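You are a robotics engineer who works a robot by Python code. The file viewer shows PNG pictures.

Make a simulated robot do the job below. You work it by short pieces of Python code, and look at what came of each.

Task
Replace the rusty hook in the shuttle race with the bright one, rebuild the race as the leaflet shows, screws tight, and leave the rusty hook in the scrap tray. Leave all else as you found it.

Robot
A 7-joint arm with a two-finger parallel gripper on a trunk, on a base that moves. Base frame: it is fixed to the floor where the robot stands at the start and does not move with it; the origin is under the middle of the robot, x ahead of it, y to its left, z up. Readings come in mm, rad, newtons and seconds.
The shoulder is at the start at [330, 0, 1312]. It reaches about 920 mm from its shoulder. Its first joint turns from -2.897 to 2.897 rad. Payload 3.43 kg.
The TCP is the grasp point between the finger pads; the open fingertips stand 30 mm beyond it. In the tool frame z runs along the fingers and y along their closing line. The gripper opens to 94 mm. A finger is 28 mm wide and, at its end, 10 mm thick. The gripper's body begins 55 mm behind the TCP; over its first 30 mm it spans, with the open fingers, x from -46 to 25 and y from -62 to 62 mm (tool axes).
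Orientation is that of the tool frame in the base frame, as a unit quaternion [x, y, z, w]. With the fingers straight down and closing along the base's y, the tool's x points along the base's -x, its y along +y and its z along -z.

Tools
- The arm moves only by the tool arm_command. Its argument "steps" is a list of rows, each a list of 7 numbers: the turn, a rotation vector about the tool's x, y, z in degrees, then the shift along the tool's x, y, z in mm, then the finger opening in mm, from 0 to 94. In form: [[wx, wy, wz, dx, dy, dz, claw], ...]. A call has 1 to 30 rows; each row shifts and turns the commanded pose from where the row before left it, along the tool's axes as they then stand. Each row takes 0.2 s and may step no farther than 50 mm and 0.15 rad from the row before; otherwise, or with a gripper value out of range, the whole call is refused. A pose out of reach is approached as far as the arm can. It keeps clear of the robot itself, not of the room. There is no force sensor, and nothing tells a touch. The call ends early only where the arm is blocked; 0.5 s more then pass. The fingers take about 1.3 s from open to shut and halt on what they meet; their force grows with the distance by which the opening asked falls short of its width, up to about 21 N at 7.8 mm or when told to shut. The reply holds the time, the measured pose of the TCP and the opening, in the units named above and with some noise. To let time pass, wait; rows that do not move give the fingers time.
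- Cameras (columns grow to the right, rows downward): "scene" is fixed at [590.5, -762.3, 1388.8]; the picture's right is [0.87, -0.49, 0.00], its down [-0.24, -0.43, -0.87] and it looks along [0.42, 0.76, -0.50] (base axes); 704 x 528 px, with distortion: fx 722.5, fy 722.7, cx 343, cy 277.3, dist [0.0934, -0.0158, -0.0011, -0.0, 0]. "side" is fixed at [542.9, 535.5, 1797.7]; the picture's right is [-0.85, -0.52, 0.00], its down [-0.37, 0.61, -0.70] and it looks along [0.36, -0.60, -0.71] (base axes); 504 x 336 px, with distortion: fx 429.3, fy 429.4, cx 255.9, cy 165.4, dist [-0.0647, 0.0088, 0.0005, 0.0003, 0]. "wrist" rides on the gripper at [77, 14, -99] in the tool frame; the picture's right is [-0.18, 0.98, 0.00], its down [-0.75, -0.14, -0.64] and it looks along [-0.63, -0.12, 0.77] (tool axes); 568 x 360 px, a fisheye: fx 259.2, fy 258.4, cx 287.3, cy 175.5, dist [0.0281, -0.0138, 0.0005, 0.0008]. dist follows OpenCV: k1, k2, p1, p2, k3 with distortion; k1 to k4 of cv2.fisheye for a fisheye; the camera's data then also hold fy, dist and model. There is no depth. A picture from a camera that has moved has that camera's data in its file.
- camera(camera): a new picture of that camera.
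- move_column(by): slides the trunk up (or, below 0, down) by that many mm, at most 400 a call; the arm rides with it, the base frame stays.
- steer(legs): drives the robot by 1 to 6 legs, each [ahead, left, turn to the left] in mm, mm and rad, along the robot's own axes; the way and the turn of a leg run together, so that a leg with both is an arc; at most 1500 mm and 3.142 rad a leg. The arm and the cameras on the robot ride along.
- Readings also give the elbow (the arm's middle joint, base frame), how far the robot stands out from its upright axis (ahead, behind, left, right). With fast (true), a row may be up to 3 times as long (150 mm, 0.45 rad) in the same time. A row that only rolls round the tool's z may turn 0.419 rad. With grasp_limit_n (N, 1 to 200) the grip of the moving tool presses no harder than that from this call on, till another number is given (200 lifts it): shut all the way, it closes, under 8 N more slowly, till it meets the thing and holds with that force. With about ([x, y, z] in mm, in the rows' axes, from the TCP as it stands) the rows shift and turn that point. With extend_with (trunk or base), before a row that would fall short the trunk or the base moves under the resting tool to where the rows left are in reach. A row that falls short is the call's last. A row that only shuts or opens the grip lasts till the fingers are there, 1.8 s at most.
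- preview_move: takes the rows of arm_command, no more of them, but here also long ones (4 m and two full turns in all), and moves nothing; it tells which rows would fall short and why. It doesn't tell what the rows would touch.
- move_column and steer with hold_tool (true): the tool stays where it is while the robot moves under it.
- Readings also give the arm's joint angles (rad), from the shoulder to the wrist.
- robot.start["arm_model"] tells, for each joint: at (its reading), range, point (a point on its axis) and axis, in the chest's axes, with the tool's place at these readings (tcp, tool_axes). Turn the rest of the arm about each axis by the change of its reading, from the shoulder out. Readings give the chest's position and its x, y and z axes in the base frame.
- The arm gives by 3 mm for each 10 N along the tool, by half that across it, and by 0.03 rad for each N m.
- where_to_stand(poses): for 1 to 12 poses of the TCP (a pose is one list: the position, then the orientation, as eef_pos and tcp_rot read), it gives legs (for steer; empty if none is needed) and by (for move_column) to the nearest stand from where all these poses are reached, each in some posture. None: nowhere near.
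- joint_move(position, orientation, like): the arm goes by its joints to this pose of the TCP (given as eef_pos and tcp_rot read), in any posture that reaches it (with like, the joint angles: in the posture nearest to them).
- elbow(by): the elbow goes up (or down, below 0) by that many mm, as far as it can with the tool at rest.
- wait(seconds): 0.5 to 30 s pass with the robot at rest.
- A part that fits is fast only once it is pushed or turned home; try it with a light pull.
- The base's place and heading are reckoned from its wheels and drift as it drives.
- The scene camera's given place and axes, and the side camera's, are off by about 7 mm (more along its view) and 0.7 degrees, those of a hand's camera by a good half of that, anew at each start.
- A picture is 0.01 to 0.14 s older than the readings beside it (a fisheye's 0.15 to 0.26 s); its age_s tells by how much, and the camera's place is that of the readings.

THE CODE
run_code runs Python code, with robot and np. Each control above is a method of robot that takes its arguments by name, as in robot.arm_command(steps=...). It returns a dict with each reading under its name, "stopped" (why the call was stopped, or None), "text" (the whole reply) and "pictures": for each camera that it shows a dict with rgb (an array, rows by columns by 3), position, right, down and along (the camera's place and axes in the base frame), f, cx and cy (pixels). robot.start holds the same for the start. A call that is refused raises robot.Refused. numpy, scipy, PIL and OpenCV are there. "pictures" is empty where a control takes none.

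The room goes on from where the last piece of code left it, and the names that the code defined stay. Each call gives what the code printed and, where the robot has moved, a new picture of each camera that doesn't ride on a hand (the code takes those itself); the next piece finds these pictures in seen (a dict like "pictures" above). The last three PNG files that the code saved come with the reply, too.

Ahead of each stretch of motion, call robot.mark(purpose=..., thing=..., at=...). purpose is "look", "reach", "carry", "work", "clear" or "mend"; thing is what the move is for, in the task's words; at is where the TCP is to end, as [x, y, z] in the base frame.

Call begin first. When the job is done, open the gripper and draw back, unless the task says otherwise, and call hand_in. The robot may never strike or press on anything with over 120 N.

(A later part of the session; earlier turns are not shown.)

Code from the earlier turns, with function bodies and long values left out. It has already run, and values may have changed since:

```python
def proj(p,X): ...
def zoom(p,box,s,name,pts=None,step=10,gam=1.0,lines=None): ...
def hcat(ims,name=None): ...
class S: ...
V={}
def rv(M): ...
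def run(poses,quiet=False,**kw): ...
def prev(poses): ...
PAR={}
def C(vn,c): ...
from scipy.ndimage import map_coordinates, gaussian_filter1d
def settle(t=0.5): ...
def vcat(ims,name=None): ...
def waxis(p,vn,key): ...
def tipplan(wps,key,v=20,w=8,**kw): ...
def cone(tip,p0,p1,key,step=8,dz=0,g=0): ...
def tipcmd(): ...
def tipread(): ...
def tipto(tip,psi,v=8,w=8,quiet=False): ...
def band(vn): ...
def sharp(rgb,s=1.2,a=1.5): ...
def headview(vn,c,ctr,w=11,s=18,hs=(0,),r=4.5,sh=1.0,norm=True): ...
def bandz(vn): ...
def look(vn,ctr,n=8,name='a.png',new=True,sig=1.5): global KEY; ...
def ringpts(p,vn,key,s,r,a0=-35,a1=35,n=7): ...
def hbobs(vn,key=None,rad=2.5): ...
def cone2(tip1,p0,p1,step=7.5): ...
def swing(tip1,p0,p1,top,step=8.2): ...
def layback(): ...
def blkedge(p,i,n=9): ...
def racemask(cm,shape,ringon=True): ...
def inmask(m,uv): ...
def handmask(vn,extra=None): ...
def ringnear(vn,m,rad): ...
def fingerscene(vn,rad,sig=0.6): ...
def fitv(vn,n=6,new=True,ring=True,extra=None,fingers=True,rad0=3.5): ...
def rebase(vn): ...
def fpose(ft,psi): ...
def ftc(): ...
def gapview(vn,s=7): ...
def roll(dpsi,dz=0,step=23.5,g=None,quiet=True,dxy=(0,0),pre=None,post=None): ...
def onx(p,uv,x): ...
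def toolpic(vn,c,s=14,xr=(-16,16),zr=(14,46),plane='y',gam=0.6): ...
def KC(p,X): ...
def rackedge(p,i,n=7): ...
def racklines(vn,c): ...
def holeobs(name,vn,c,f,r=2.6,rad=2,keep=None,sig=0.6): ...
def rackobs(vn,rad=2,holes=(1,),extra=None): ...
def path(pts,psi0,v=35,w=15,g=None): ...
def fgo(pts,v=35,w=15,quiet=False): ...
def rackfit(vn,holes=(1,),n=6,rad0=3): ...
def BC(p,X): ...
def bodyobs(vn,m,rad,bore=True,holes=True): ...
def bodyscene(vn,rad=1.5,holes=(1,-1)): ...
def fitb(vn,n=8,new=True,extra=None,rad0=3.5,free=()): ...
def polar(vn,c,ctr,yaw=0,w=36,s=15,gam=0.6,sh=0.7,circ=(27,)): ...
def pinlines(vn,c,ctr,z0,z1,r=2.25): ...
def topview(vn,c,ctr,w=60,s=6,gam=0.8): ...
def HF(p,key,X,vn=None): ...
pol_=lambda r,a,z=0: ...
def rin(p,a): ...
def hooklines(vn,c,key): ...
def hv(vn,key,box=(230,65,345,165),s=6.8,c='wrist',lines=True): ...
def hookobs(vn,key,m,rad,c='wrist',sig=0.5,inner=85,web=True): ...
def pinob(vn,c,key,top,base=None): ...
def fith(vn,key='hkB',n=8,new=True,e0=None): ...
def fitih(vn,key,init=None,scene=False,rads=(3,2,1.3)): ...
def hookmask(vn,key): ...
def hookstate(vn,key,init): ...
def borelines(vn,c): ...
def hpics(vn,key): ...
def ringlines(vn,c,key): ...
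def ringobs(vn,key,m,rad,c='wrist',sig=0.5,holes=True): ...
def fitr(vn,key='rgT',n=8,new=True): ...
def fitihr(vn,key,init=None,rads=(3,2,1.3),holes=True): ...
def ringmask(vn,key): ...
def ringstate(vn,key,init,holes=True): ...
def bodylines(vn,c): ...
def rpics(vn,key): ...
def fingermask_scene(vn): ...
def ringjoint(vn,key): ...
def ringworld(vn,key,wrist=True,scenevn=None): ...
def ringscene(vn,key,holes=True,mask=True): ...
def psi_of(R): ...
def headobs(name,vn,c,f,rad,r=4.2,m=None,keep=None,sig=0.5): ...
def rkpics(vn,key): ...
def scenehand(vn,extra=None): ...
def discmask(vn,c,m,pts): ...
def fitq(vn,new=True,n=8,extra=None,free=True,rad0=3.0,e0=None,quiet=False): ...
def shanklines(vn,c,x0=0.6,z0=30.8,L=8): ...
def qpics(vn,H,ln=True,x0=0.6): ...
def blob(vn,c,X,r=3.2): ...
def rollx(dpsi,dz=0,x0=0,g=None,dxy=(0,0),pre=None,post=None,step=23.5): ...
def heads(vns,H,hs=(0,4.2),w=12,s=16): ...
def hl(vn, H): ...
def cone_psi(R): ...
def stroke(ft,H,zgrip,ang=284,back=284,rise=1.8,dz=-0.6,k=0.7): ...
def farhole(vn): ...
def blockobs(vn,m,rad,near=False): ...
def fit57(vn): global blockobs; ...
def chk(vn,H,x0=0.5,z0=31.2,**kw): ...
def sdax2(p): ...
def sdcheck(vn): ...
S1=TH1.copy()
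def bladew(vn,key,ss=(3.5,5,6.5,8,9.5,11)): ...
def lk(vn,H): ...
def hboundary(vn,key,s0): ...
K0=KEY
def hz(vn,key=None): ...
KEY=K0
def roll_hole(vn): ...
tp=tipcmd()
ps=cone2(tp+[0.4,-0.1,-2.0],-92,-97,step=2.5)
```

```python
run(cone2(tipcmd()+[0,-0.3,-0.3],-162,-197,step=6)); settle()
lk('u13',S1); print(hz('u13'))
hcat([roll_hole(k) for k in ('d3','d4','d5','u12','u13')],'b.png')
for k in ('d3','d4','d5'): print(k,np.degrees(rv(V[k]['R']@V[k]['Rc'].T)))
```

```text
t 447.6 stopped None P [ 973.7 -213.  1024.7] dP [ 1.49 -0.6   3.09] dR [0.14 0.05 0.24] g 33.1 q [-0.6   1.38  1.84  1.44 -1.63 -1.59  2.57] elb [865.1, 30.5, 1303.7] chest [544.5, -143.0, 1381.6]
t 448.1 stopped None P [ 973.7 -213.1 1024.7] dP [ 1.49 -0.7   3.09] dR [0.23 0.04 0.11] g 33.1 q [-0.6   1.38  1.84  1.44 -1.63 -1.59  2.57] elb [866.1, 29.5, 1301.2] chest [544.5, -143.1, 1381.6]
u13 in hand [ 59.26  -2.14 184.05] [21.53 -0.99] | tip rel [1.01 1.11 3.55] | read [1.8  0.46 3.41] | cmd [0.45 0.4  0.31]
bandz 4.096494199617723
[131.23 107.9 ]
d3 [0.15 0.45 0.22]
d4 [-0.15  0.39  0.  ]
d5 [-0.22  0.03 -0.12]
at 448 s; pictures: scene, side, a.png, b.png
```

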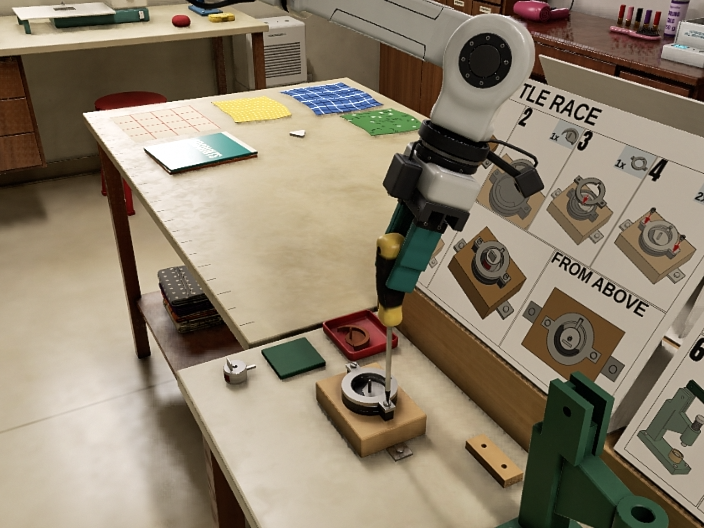

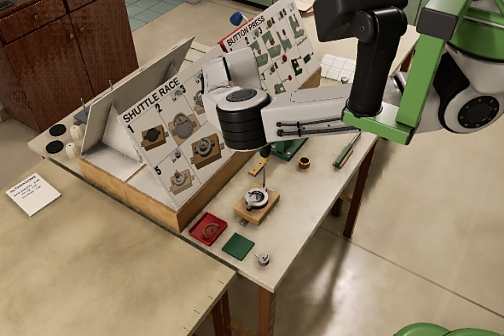

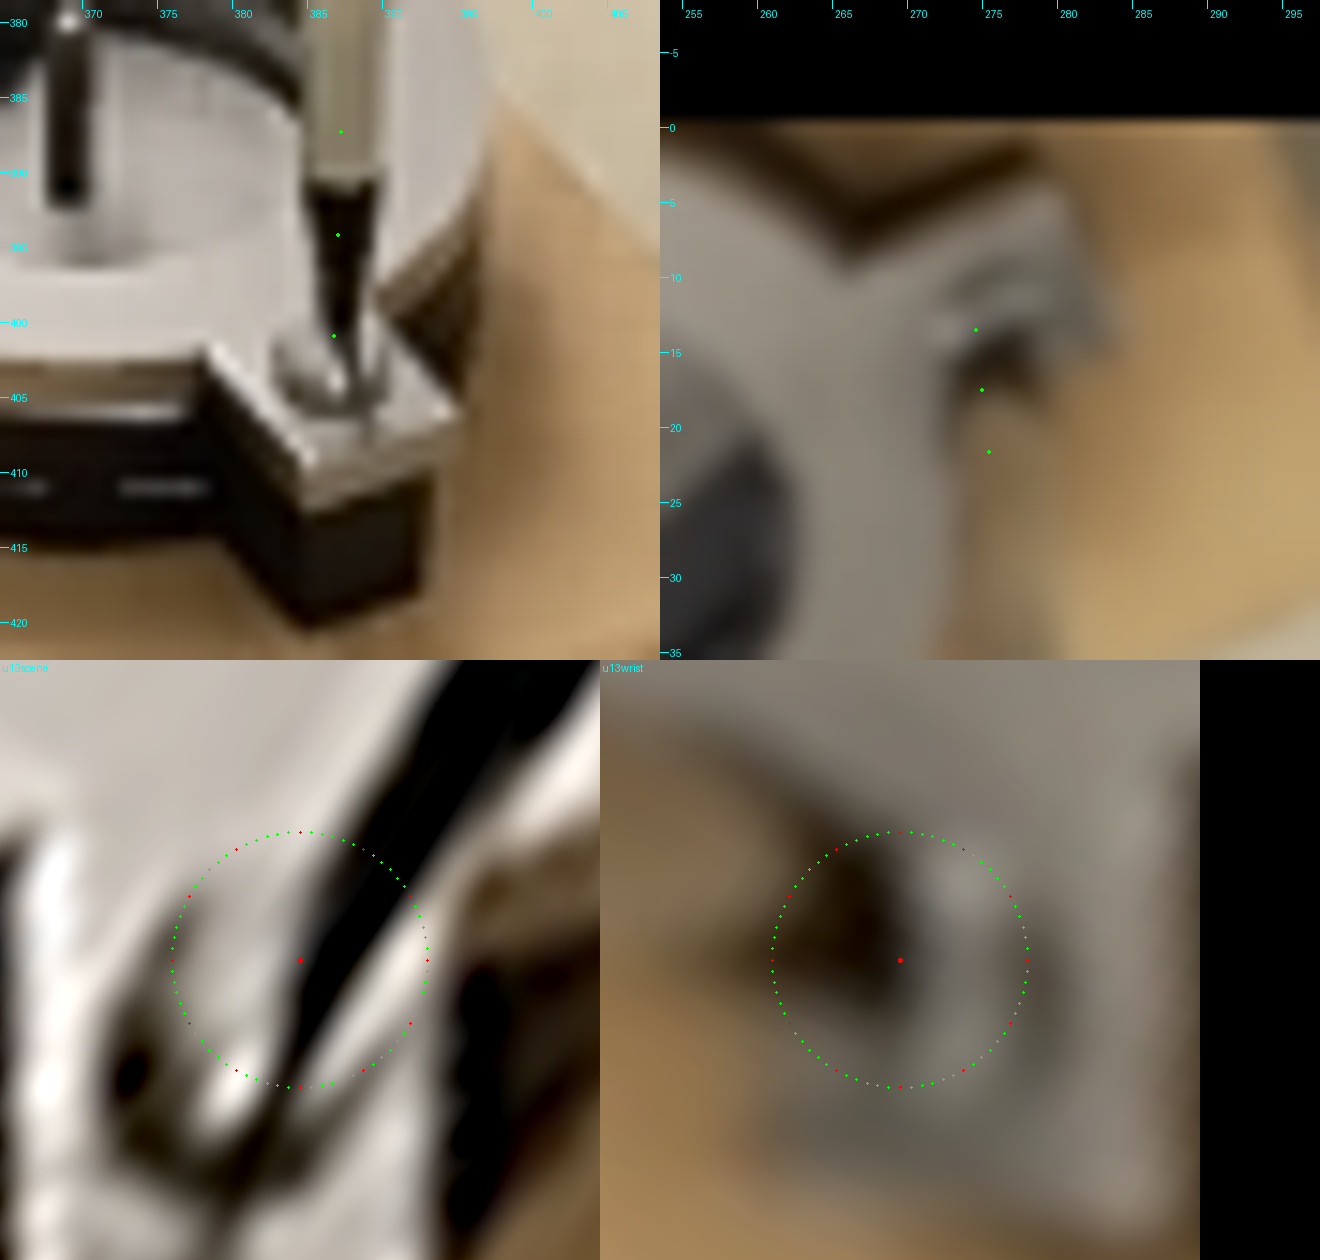

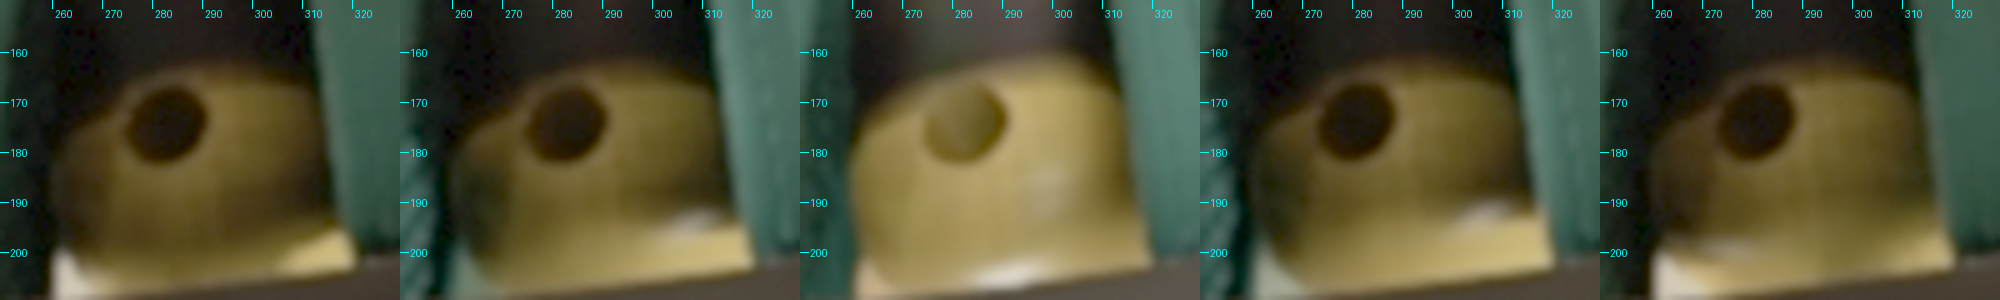

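```python
ps=cone2(tipcmd()+[-0.6,-0.3,0],-197,-228,step=5.2); prev(ps)
run(ps); settle()
lk('u14',S1); print(hz('u14'))
hcat([roll_hole(k) for k in ('u12','u13','u14')],'b.png')
```

```text
every row is in reach
t 449.7 stopped None P [ 972.6 -219.1 1025.5] dP [ 2.48 -1.12  3.97] dR [ 0.04 -0.07  0.33] g 33.1 q [-0.52  1.44  1.9   1.48 -1.54 -1.61  2.98] elb [880.9, 2.9, 1323.6] chest [544.7, -144.7, 1384.0]
t 450.2 stopped None P [ 972.5 -219.5 1025.5] dP [ 2.38 -1.52  3.97] dR [ 0.25 -0.14  0.25] g 33.1 q [-0.52  1.44  1.9   1.48 -1.54 -1.61  2.98] elb [879.7, 2.3, 1321.9] chest [544.7, -144.7, 1384.1]
u14 in hand [ 59.1   -2.01 184.18] [21.46 -0.87] | tip rel [1.25 0.11 3.95] | read [ 2.44 -0.57  4.23] | cmd [-0.38  0.15  0.24]
bandz 3.84638888009772
[131.99 108.26]
at 450 s; pictures: scene, side, a.png, b.png
```

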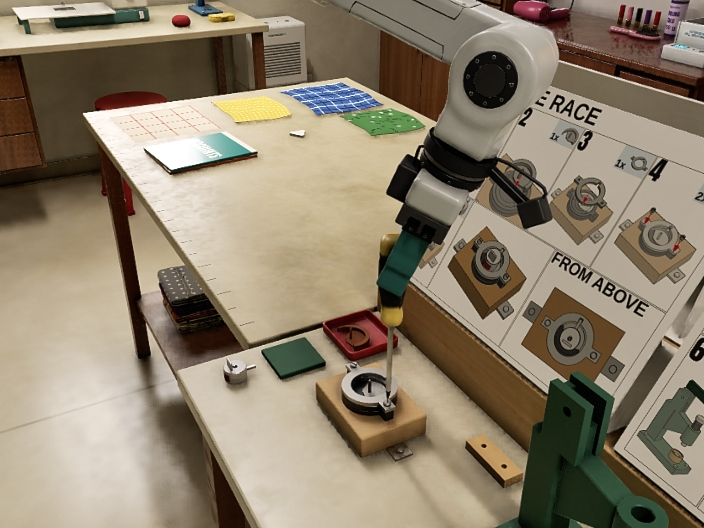

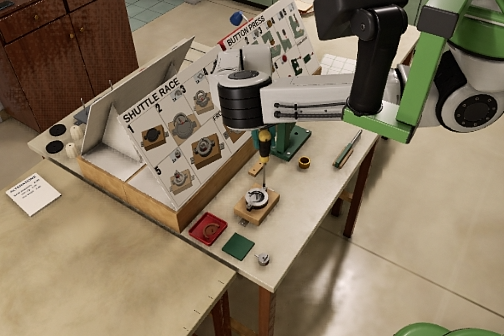

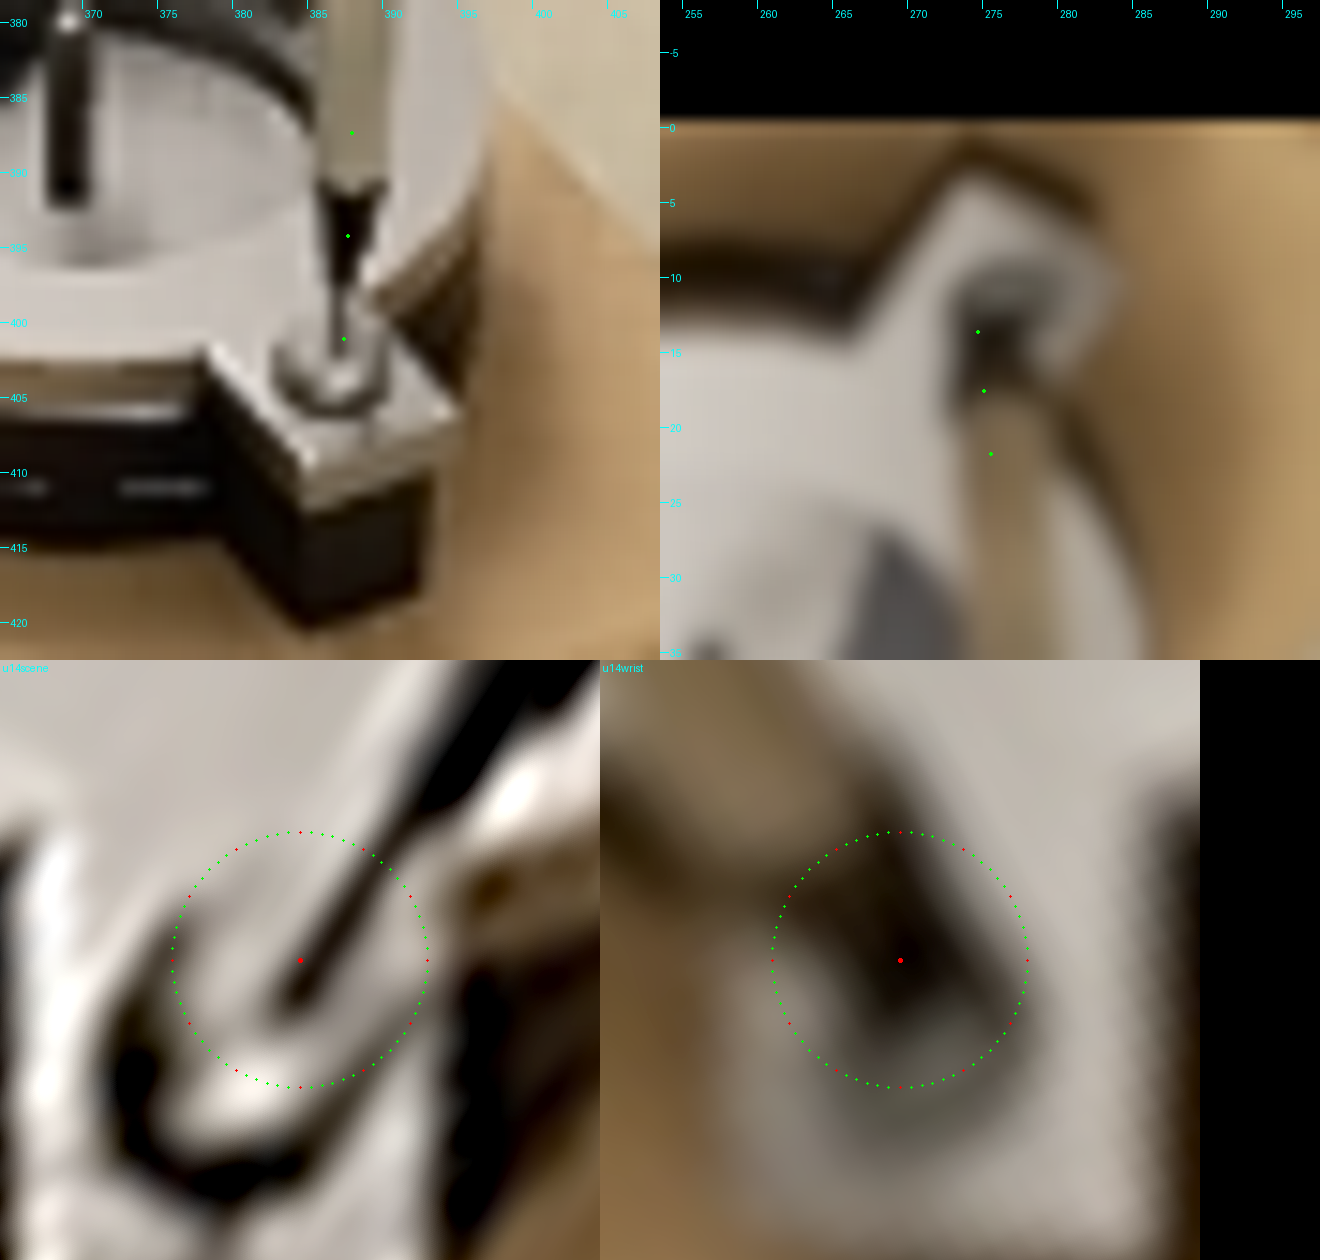

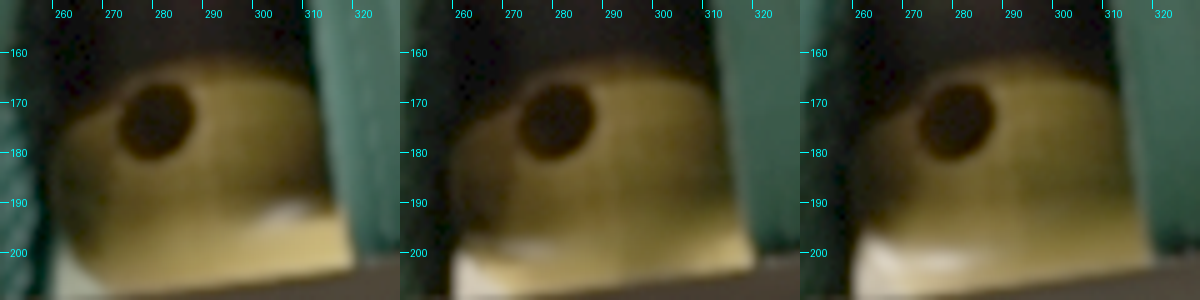

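```python
PAR[KEY][:]=[58.7,-1.5,184.0,np.radians(21.2),np.radians(-0.6)]
ps=swing(S1+[0.8,0,7.0],-228,-45,S1[2]+12); prev(ps)
robot.mark(purpose="work",thing="near screw",at=[float(a) for a in ps[-1][0]])
run(ps); settle()
lk('u15',S1); print(hz('u15'))
for k in ('u12','u13','u14','u15'): print(k,bladew(k,'t_'+k))
```

```text
every row is in reach
t 455.8 stopped None P [ 953.1 -201.7 1027. ] dP [-0.02 -0.   -1.05] dR [-0.23 -0.03  0.09] g 33.1 q [-1.06  1.24  1.79  2.02 -1.08 -1.16 -0.25] elb [748.3, 139.9, 1255.0] chest [544.5, -144.0, 1381.5]
t 456.3 stopped None P [ 953.1 -201.7 1027. ] dP [-0.02 -0.   -1.05] dR [-0.23 -0.03  0.09] g 33.1 q [-1.06  1.24  1.79  2.02 -1.08 -1.16 -0.24] elb [748.3, 139.9, 1255.0] chest [544.5, -144.0, 1381.5]
u15 in hand [ 59.01  -1.33 183.79] [21.25 -0.75] | tip rel [0.2  0.4  6.09] | read [ 0.77 -0.37  6.08] | cmd [0.67 0.38 7.09]
bandz 6.343969677933046
[132.29 109.31]
u12 (np.float64(51.650173782355495), array([6.4 , 6.69, 6.81, 6.87, 6.99, 6.99]))
u13 (np.float64(16.67497203819363), array([3.35, 3.53, 4.23, 4.58, 4.88, 5.41]))
u14 (np.float64(-14.023950038124156), array([1.29, 2.29, 2.64, 3.11, 3.99, 4.28]))
u15 (np.float64(-11.332702999132891), array([2.23, 2.23, 2.58, 3.34, 3.69, 3.99]))
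at 456 s; pictures: scene, side, a.png
```

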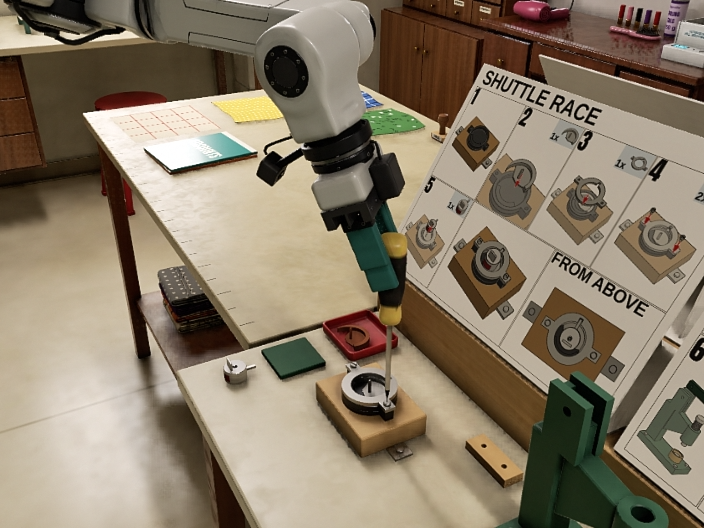

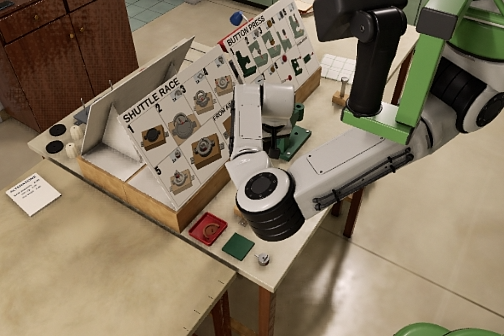

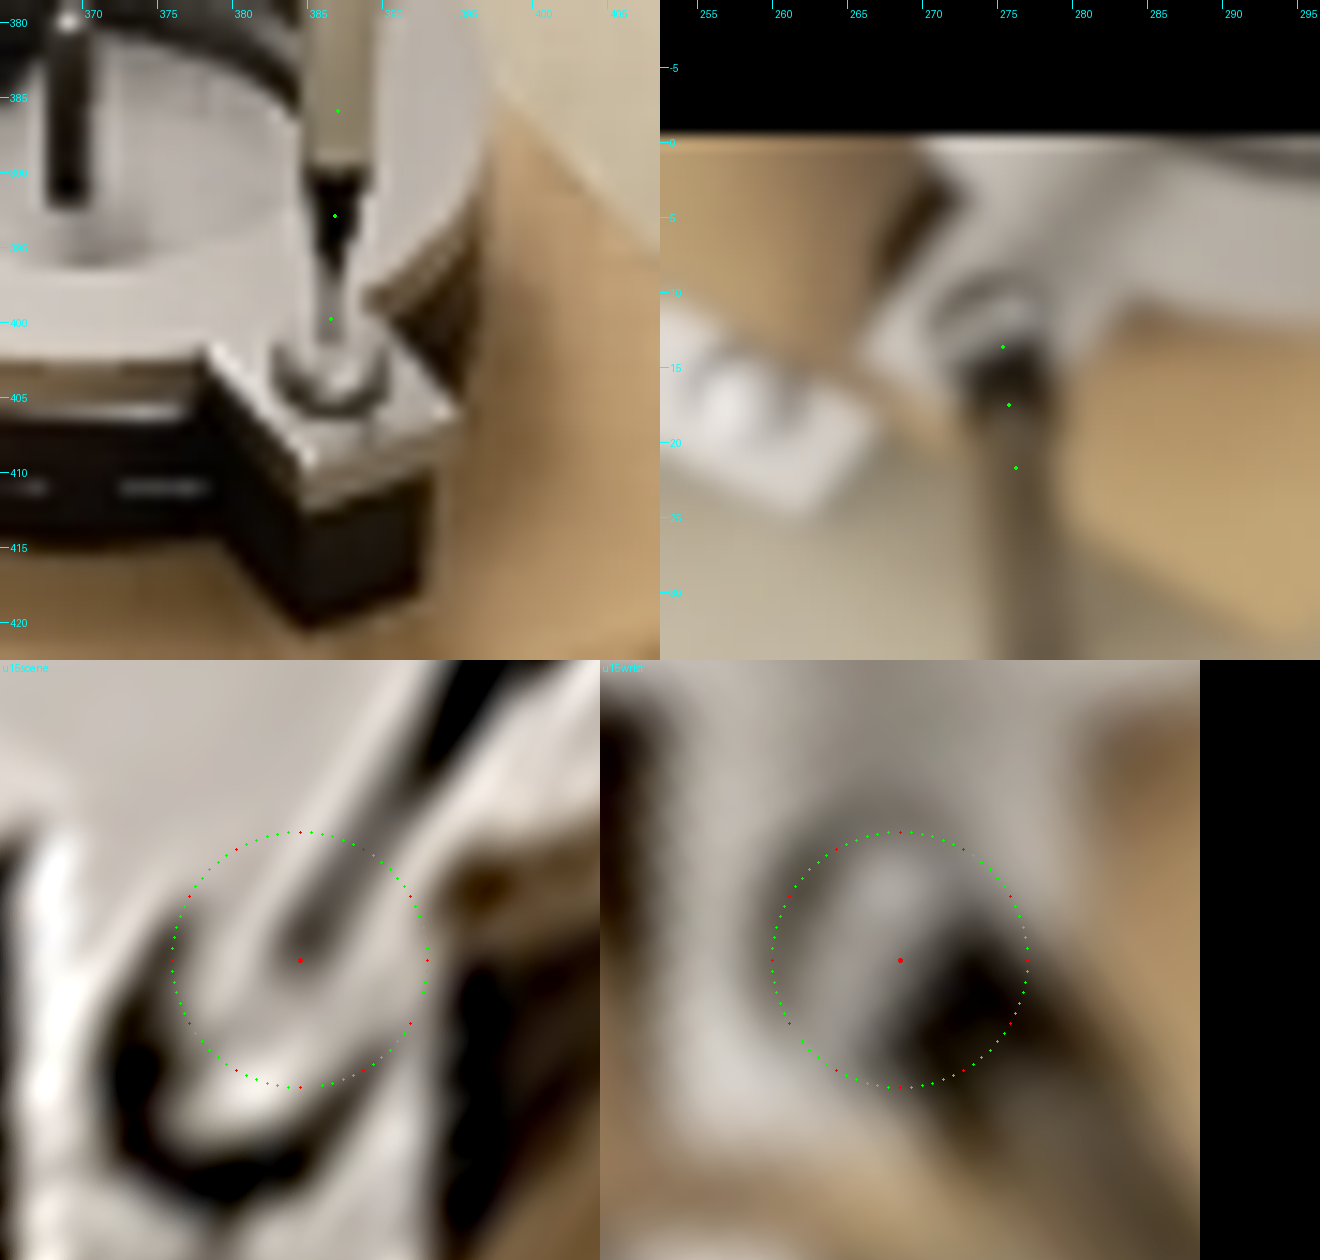

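```python
tipto(tipcmd()+[0.05,-0.2,-2.2],-45,v=1.5,w=5); settle()
lk('u16',S1); print(hz('u16'))
```

```text
t 457.2 stopped None P [ 953.5 -201.9 1023.4] dP [ 0.82  0.24 -2.43] dR [-0.13 -0.08  0.11] g 33.1 q [-1.06  1.24  1.79  2.02 -1.07 -1.16 -0.25] elb [749.5, 141.8, 1255.1] chest [544.5, -144.0, 1381.6]
t 457.7 stopped None P [ 953.3 -201.8 1023.4] dP [ 0.62  0.34 -2.43] dR [-0.18 -0.18  0.12] g 33.1 q [-1.06  1.24  1.79  2.02 -1.07 -1.16 -0.25] elb [746.2, 141.1, 1253.0] chest [544.4, -144.0, 1381.5]
u16 in hand [ 59.69  -1.12 183.31] [21.52 -0.69] | tip rel [-0.07  0.97  3.18] | read [1.53 0.66 2.7 ] | cmd [0.28 0.89 5.09]
bandz 4.732910970554144
[130.92 107.58]
at 458 s; pictures: scene, side, a.png
```

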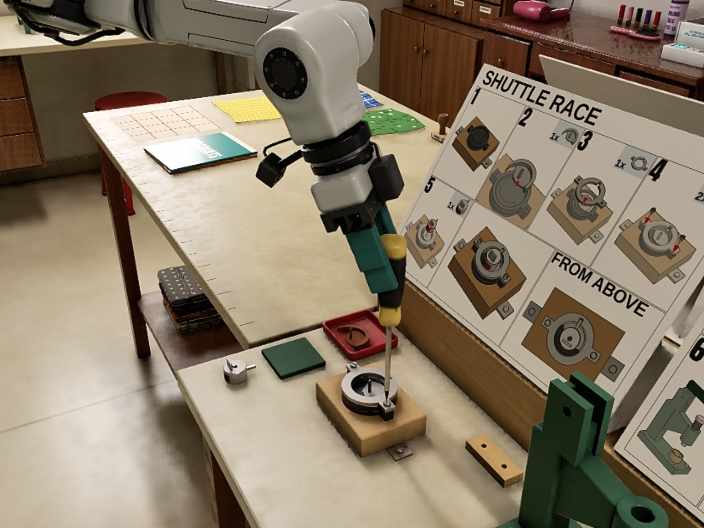

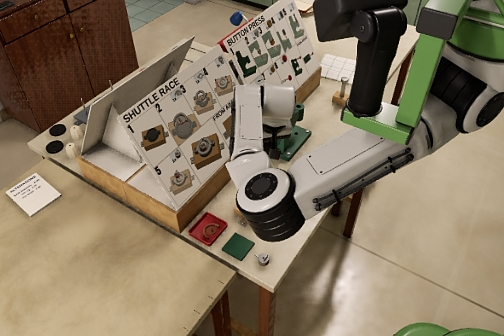

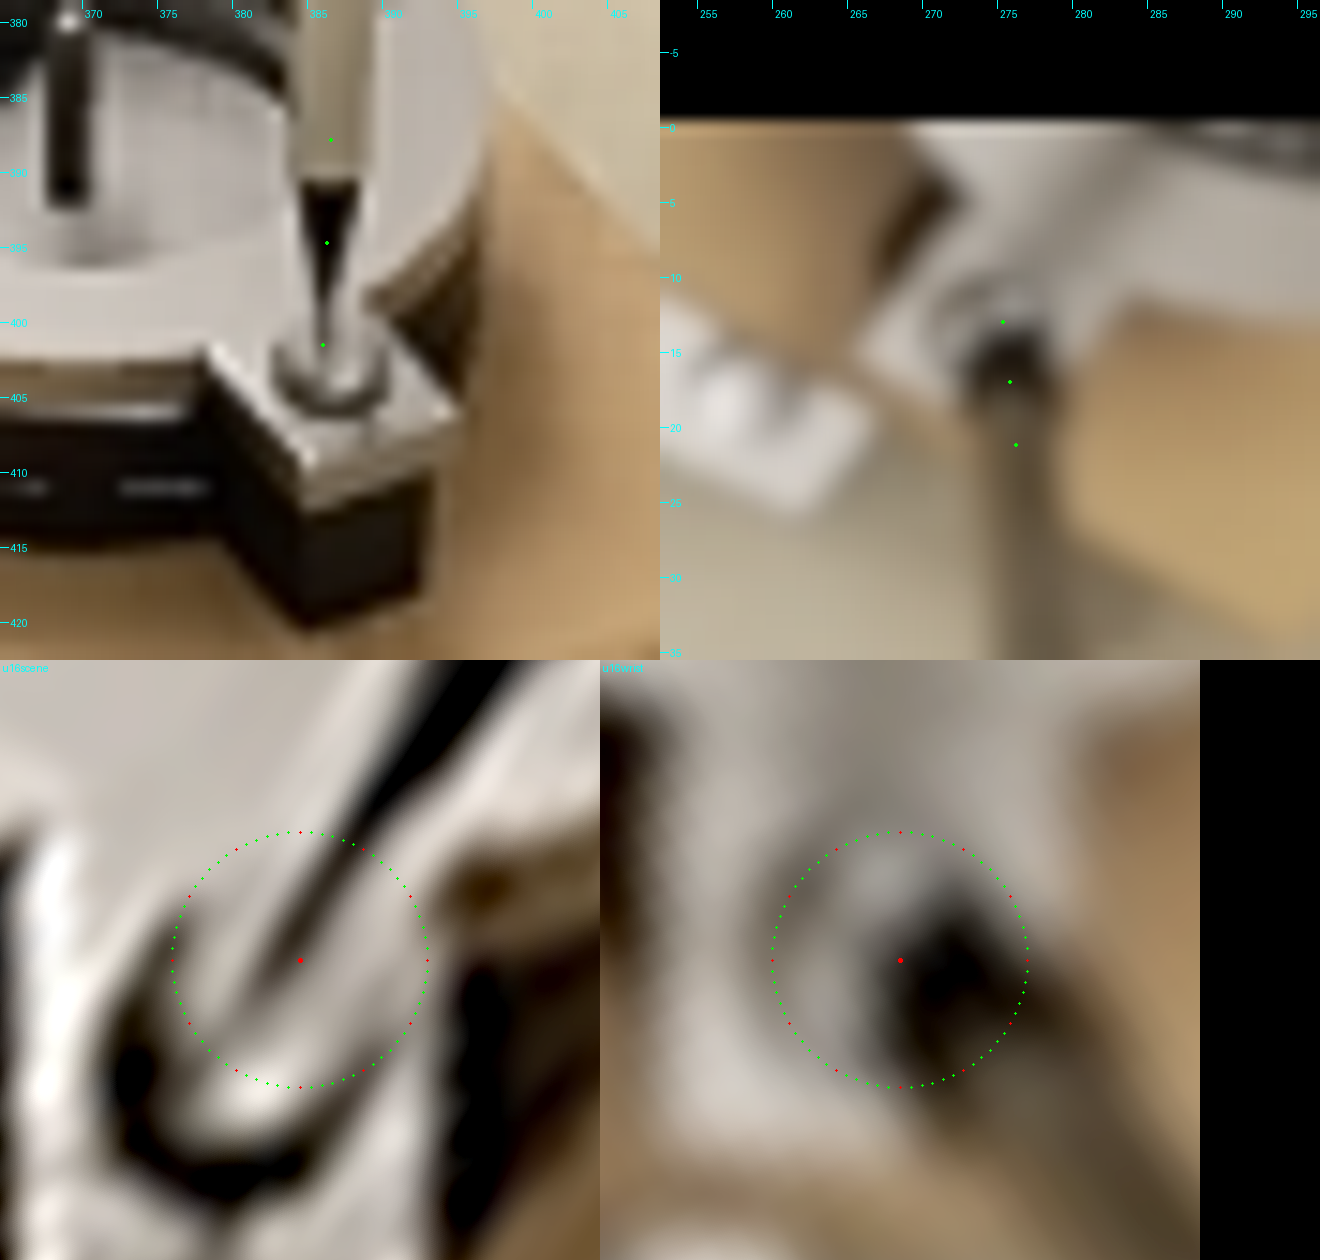

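```python
tipto(tipcmd()+[0.75,-0.75,0],-45,v=1,w=5); settle()
lk('u17',S1); print(hz('u17'),band('u17'))
```

```text
t 458.5 stopped None P [ 952.2 -202.8 1025.9] dP [-0.74 -0.7   0.12] dR [0.3  0.25 0.17] g 33.1 q [-1.06  1.24  1.79  2.02 -1.07 -1.17 -0.25] elb [748.7, 139.3, 1256.4] chest [544.3, -144.0, 1381.6]
t 459.0 stopped None P [ 952.3 -202.8 1025.9] dP [-0.64 -0.7   0.12] dR [0.19 0.29 0.15] g 33.1 q [-1.06  1.24  1.79  2.02 -1.07 -1.17 -0.25] elb [748.7, 139.3, 1256.4] chest [544.3, -143.9, 1381.6]
u17 in hand [ 59.27  -1.09 183.34] [21.34 -0.69] | tip rel [0.04 1.05 4.86] | read [-0.28 -0.14  5.26] | cmd [ 1.34 -0.12  5.21]
bandz 4.662860122060806
[130.78 108.05] 390.593094406547
at 459 s; pictures: scene, side, a.png
```

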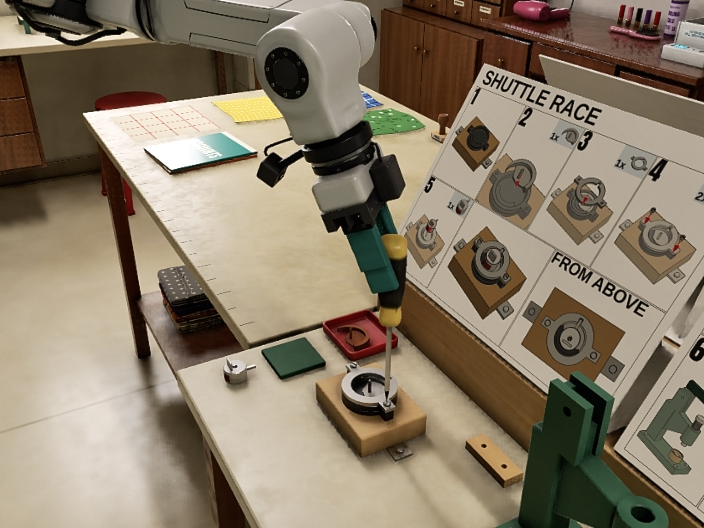

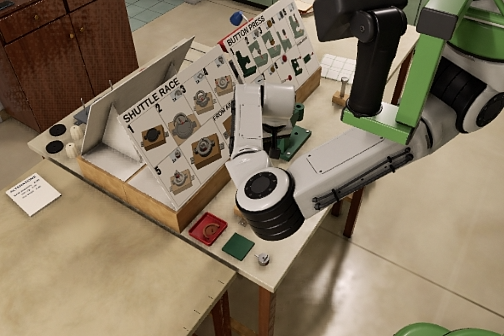

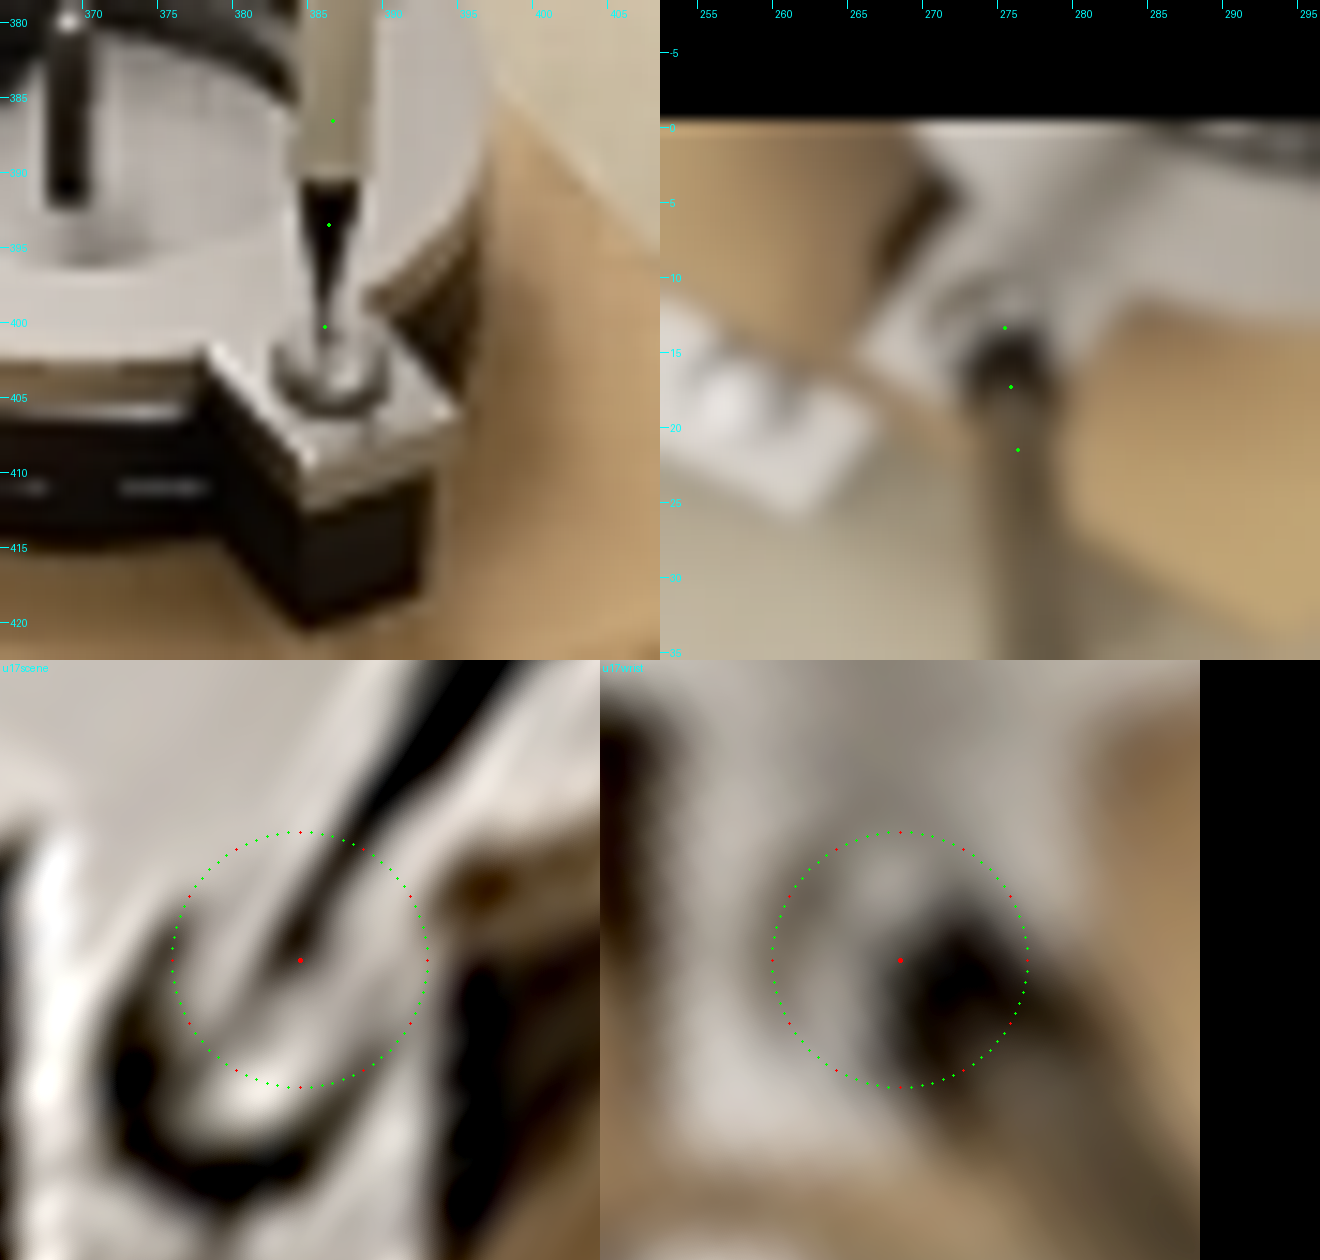

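```python
def perp(vn,H):
    """sideways place of the blade's tip in the scene picture, mm to the right of the screw's axis"""
    cm=C(vn,'scene'); t,d=waxis(PAR,vn,KEY); img=V[vn]['scene']['rgb'].astype(float).mean(2); out=[]
    for s in (6,8,10):
        u,v=proj(cm,H+[0,0,4.3]+s*d)[0]; us=np.arange(u-3.5,u+3.5,0.05); pr=map_coordinates(img,[np.full_like(us,v),us],order=1); w=np.clip((pr.min()+min(pr.max(),190))/2-pr,0,None)
        out.append(((w@us)/w.sum()-u)*np.linalg.norm(t-cm['position'])/722.5)
    return np.array(out)
for k in ('u14','u15','u16','u17'): KEY='t_'+k; print(k,perp(k,S1))
tipto(tipcmd()+[0.3,-0.3,0.6],-45,v=1,w=5); settle()
lk('u18',S1); print(hz('u18'),band('u18'),perp('u18',S1))
```

```text
u14 [0.67 0.66 0.9 ]
u15 [-0.11 -0.15 -0.12]
u16 [-0.59 -0.56 -0.69]
u17 [-0.58 -0.58 -0.72]
t 459.8 stopped None P [ 952.6 -203.3 1025.9] dP [-1.09 -0.48 -0.52] dR [0.32 0.18 0.18] g 33.1 q [-1.06  1.24  1.79  2.02 -1.07 -1.17 -0.25] elb [748.8, 141.4, 1257.2] chest [544.5, -144.0, 1381.5]
t 460.3 stopped None P [ 952.8 -203.4 1025.4] dP [-0.89 -0.58 -1.02] dR [0.32 0.18 0.18] g 33.1 q [-1.05  1.24  1.79  2.01 -1.07 -1.17 -0.25] elb [748.8, 141.4, 1257.2] chest [544.4, -143.9, 1381.5]
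u18 in hand [ 58.95  -1.21 183.29] [21.15 -0.77] | tip rel [-0.24  0.23  4.6 ] | read [ 0.28 -0.17  4.89] | cmd [ 1.75 -0.7   5.97]
bandz 5.345873295960246
[131.1  108.26] 390.5950116784598 [-0.53 -0.48 -0.53]
at 460 s; pictures: scene, side, a.png
```

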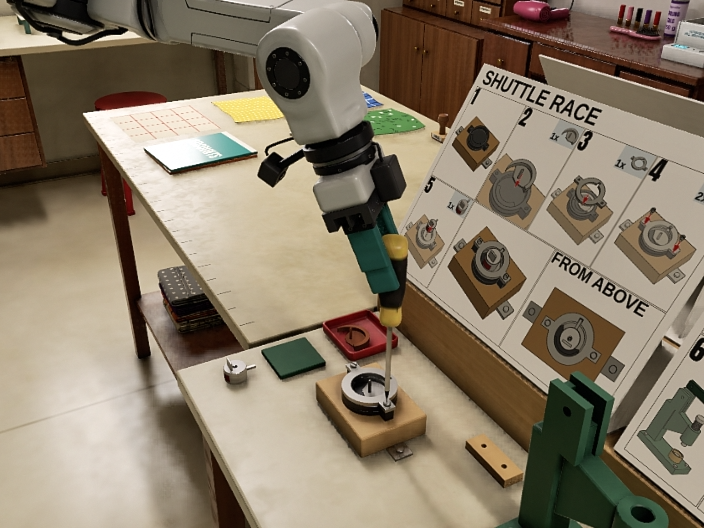

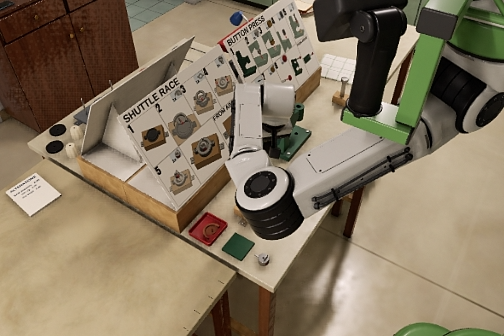

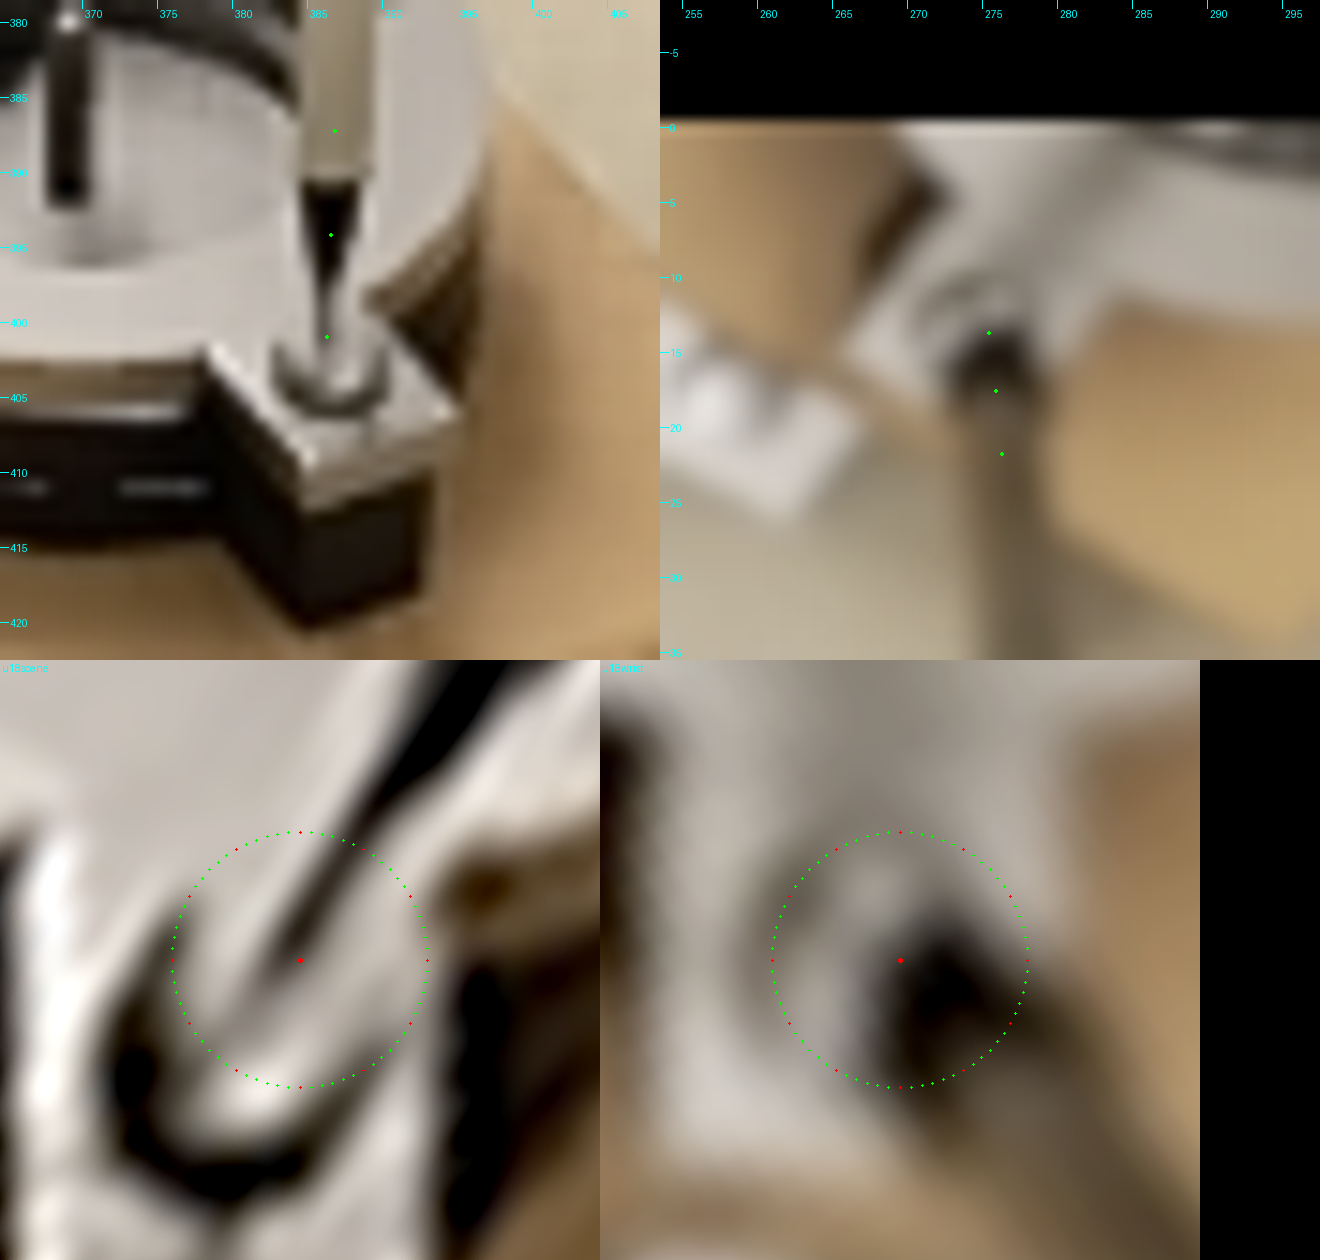

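```python
tipto(tipcmd()+[0.9,-0.7,0],-45.5,v=0.6,w=5); settle()
lk('u19',S1); print(hz('u19'),band('u19'),perp('u19',S1))
```

```text
t 461.4 stopped None P [ 955.9 -206.6 1024.9] dP [ 1.01 -2.52 -1.55] dR [-0.12 -0.08  0.24] g 33.1 q [-1.05  1.24  1.79  2.01 -1.08 -1.16 -0.24] elb [753.9, 137.2, 1252.4] chest [544.4, -144.0, 1381.5]
t 461.9 stopped None P [ 956.3 -206.4 1024.9] dP [ 1.41 -2.32 -1.55] dR [-0.12 -0.08  0.24] g 33.1 q [-1.05  1.24  1.79  2.01 -1.08 -1.16 -0.24] elb [753.9, 137.2, 1252.4] chest [544.5, -144.0, 1381.5]
u19 in hand [ 59.37  -1.16 183.03] [21.3  -0.75] | tip rel [ 2.83 -2.73  4.6 ] | read [ 4.03 -3.7   4.55] | cmd [ 2.34 -1.03  6.07]
bandz 3.9995356898906493
[130.55 107.84] 392.14481048629585 [3.32 3.24 3.11]
at 462 s; pictures: scene, side, a.png
```

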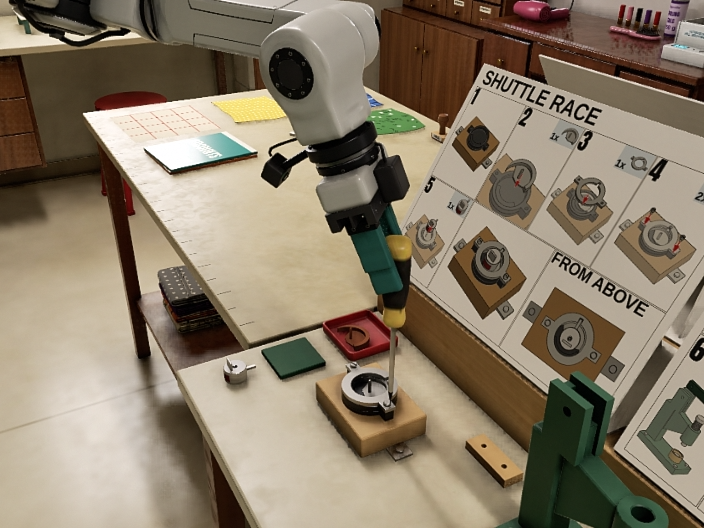

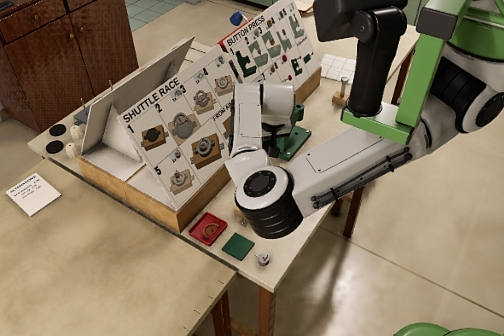

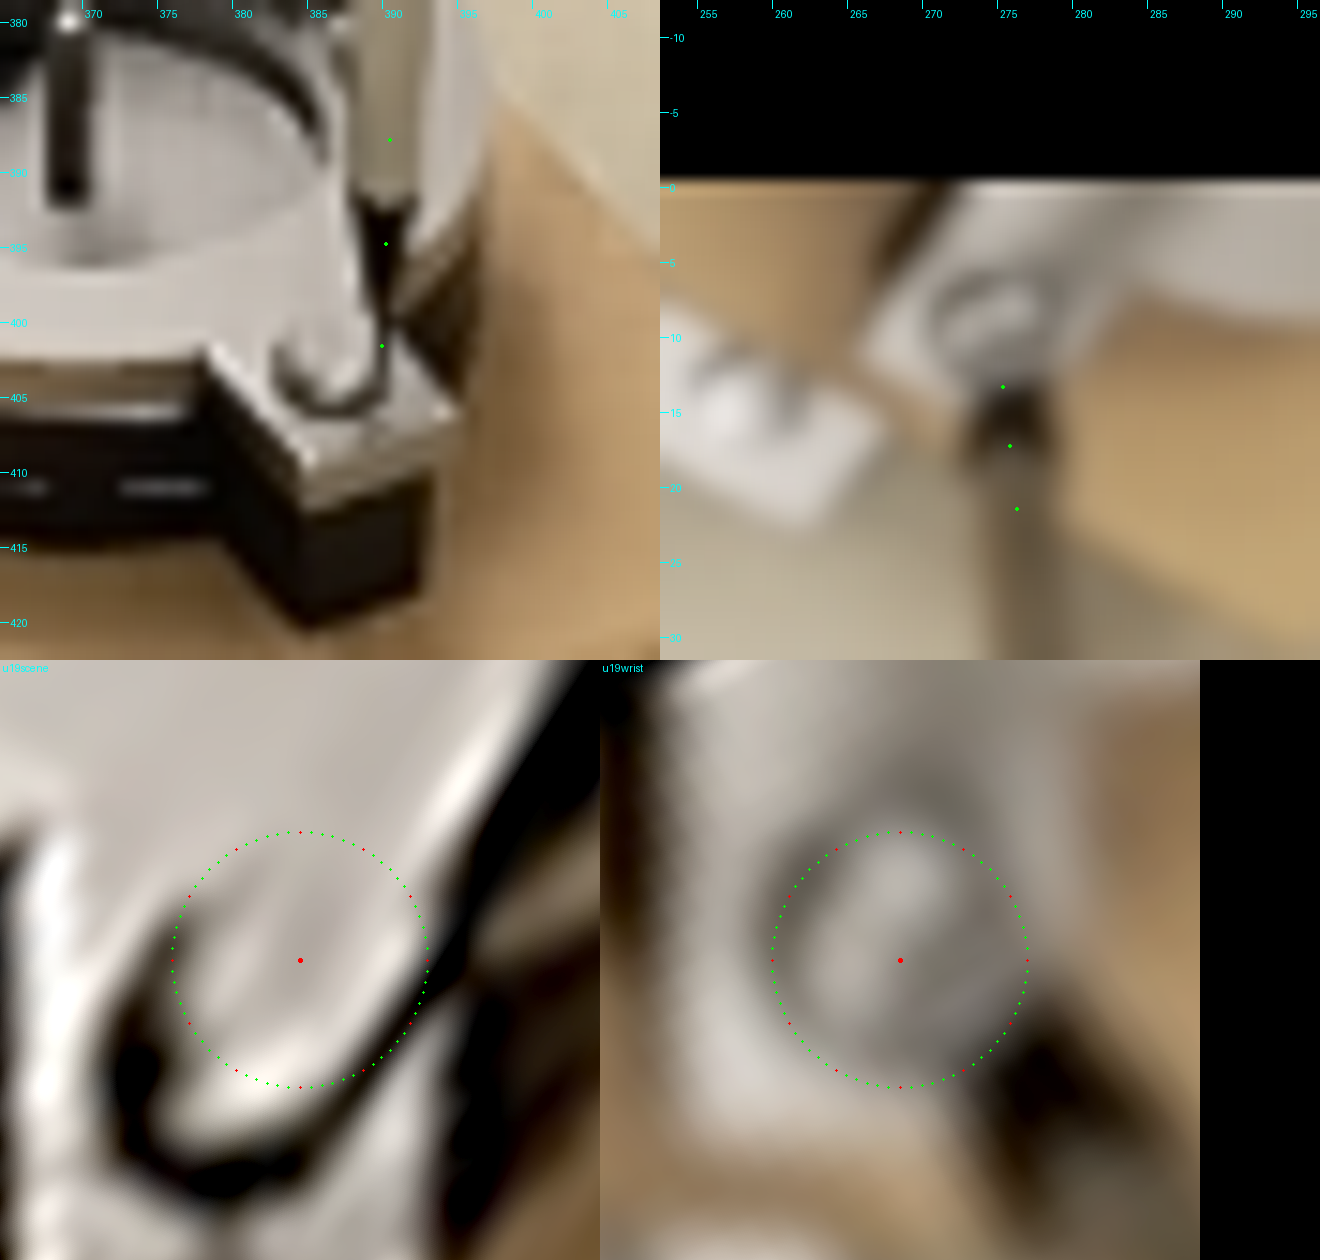

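```python
robot.mark(purpose="mend",thing="near screw",at=[float(a) for a in S.Pc+[-2.3,2.1,1.8]])
t0=tipcmd(); run(tipplan([(t0+[-0.3,0.3,2.0],None,0),(t0+[-2.3,2.1,1.9],None,0)],KEY,v=2)); settle()
lk('u20',S1); print(hz('u20'),band('u20'),perp('u20',S1))
```

```text
t 462.8 stopped None P [ 952.8 -202.9 1026.9] dP [ 0.21 -0.92 -1.45] dR [-0.1  -0.08  0.14] g 33.1 q [-1.06  1.24  1.79  2.02 -1.08 -1.17 -0.24] elb [748.9, 139.9, 1253.0] chest [544.5, -144.0, 1381.5]
t 463.3 stopped None P [ 952.7 -202.9 1026.7] dP [ 0.11 -0.92 -1.65] dR [-0.1  -0.08  0.14] g 33.1 q [-1.06  1.24  1.79  2.02 -1.08 -1.17 -0.24] elb [748.9, 139.9, 1253.0] chest [544.5, -144.0, 1381.5]
u20 in hand [ 59.49  -1.06 183.02] [21.34 -0.71] | tip rel [0.35 0.2  6.17] | read [ 0.44 -0.    6.31] | cmd [0.04 1.23 7.94]
bandz 5.168807022120859
[131.5  108.56] 390.5645903011997 [-0.01 -0.17  0.05]
at 463 s; pictures: scene, side, a.png
```

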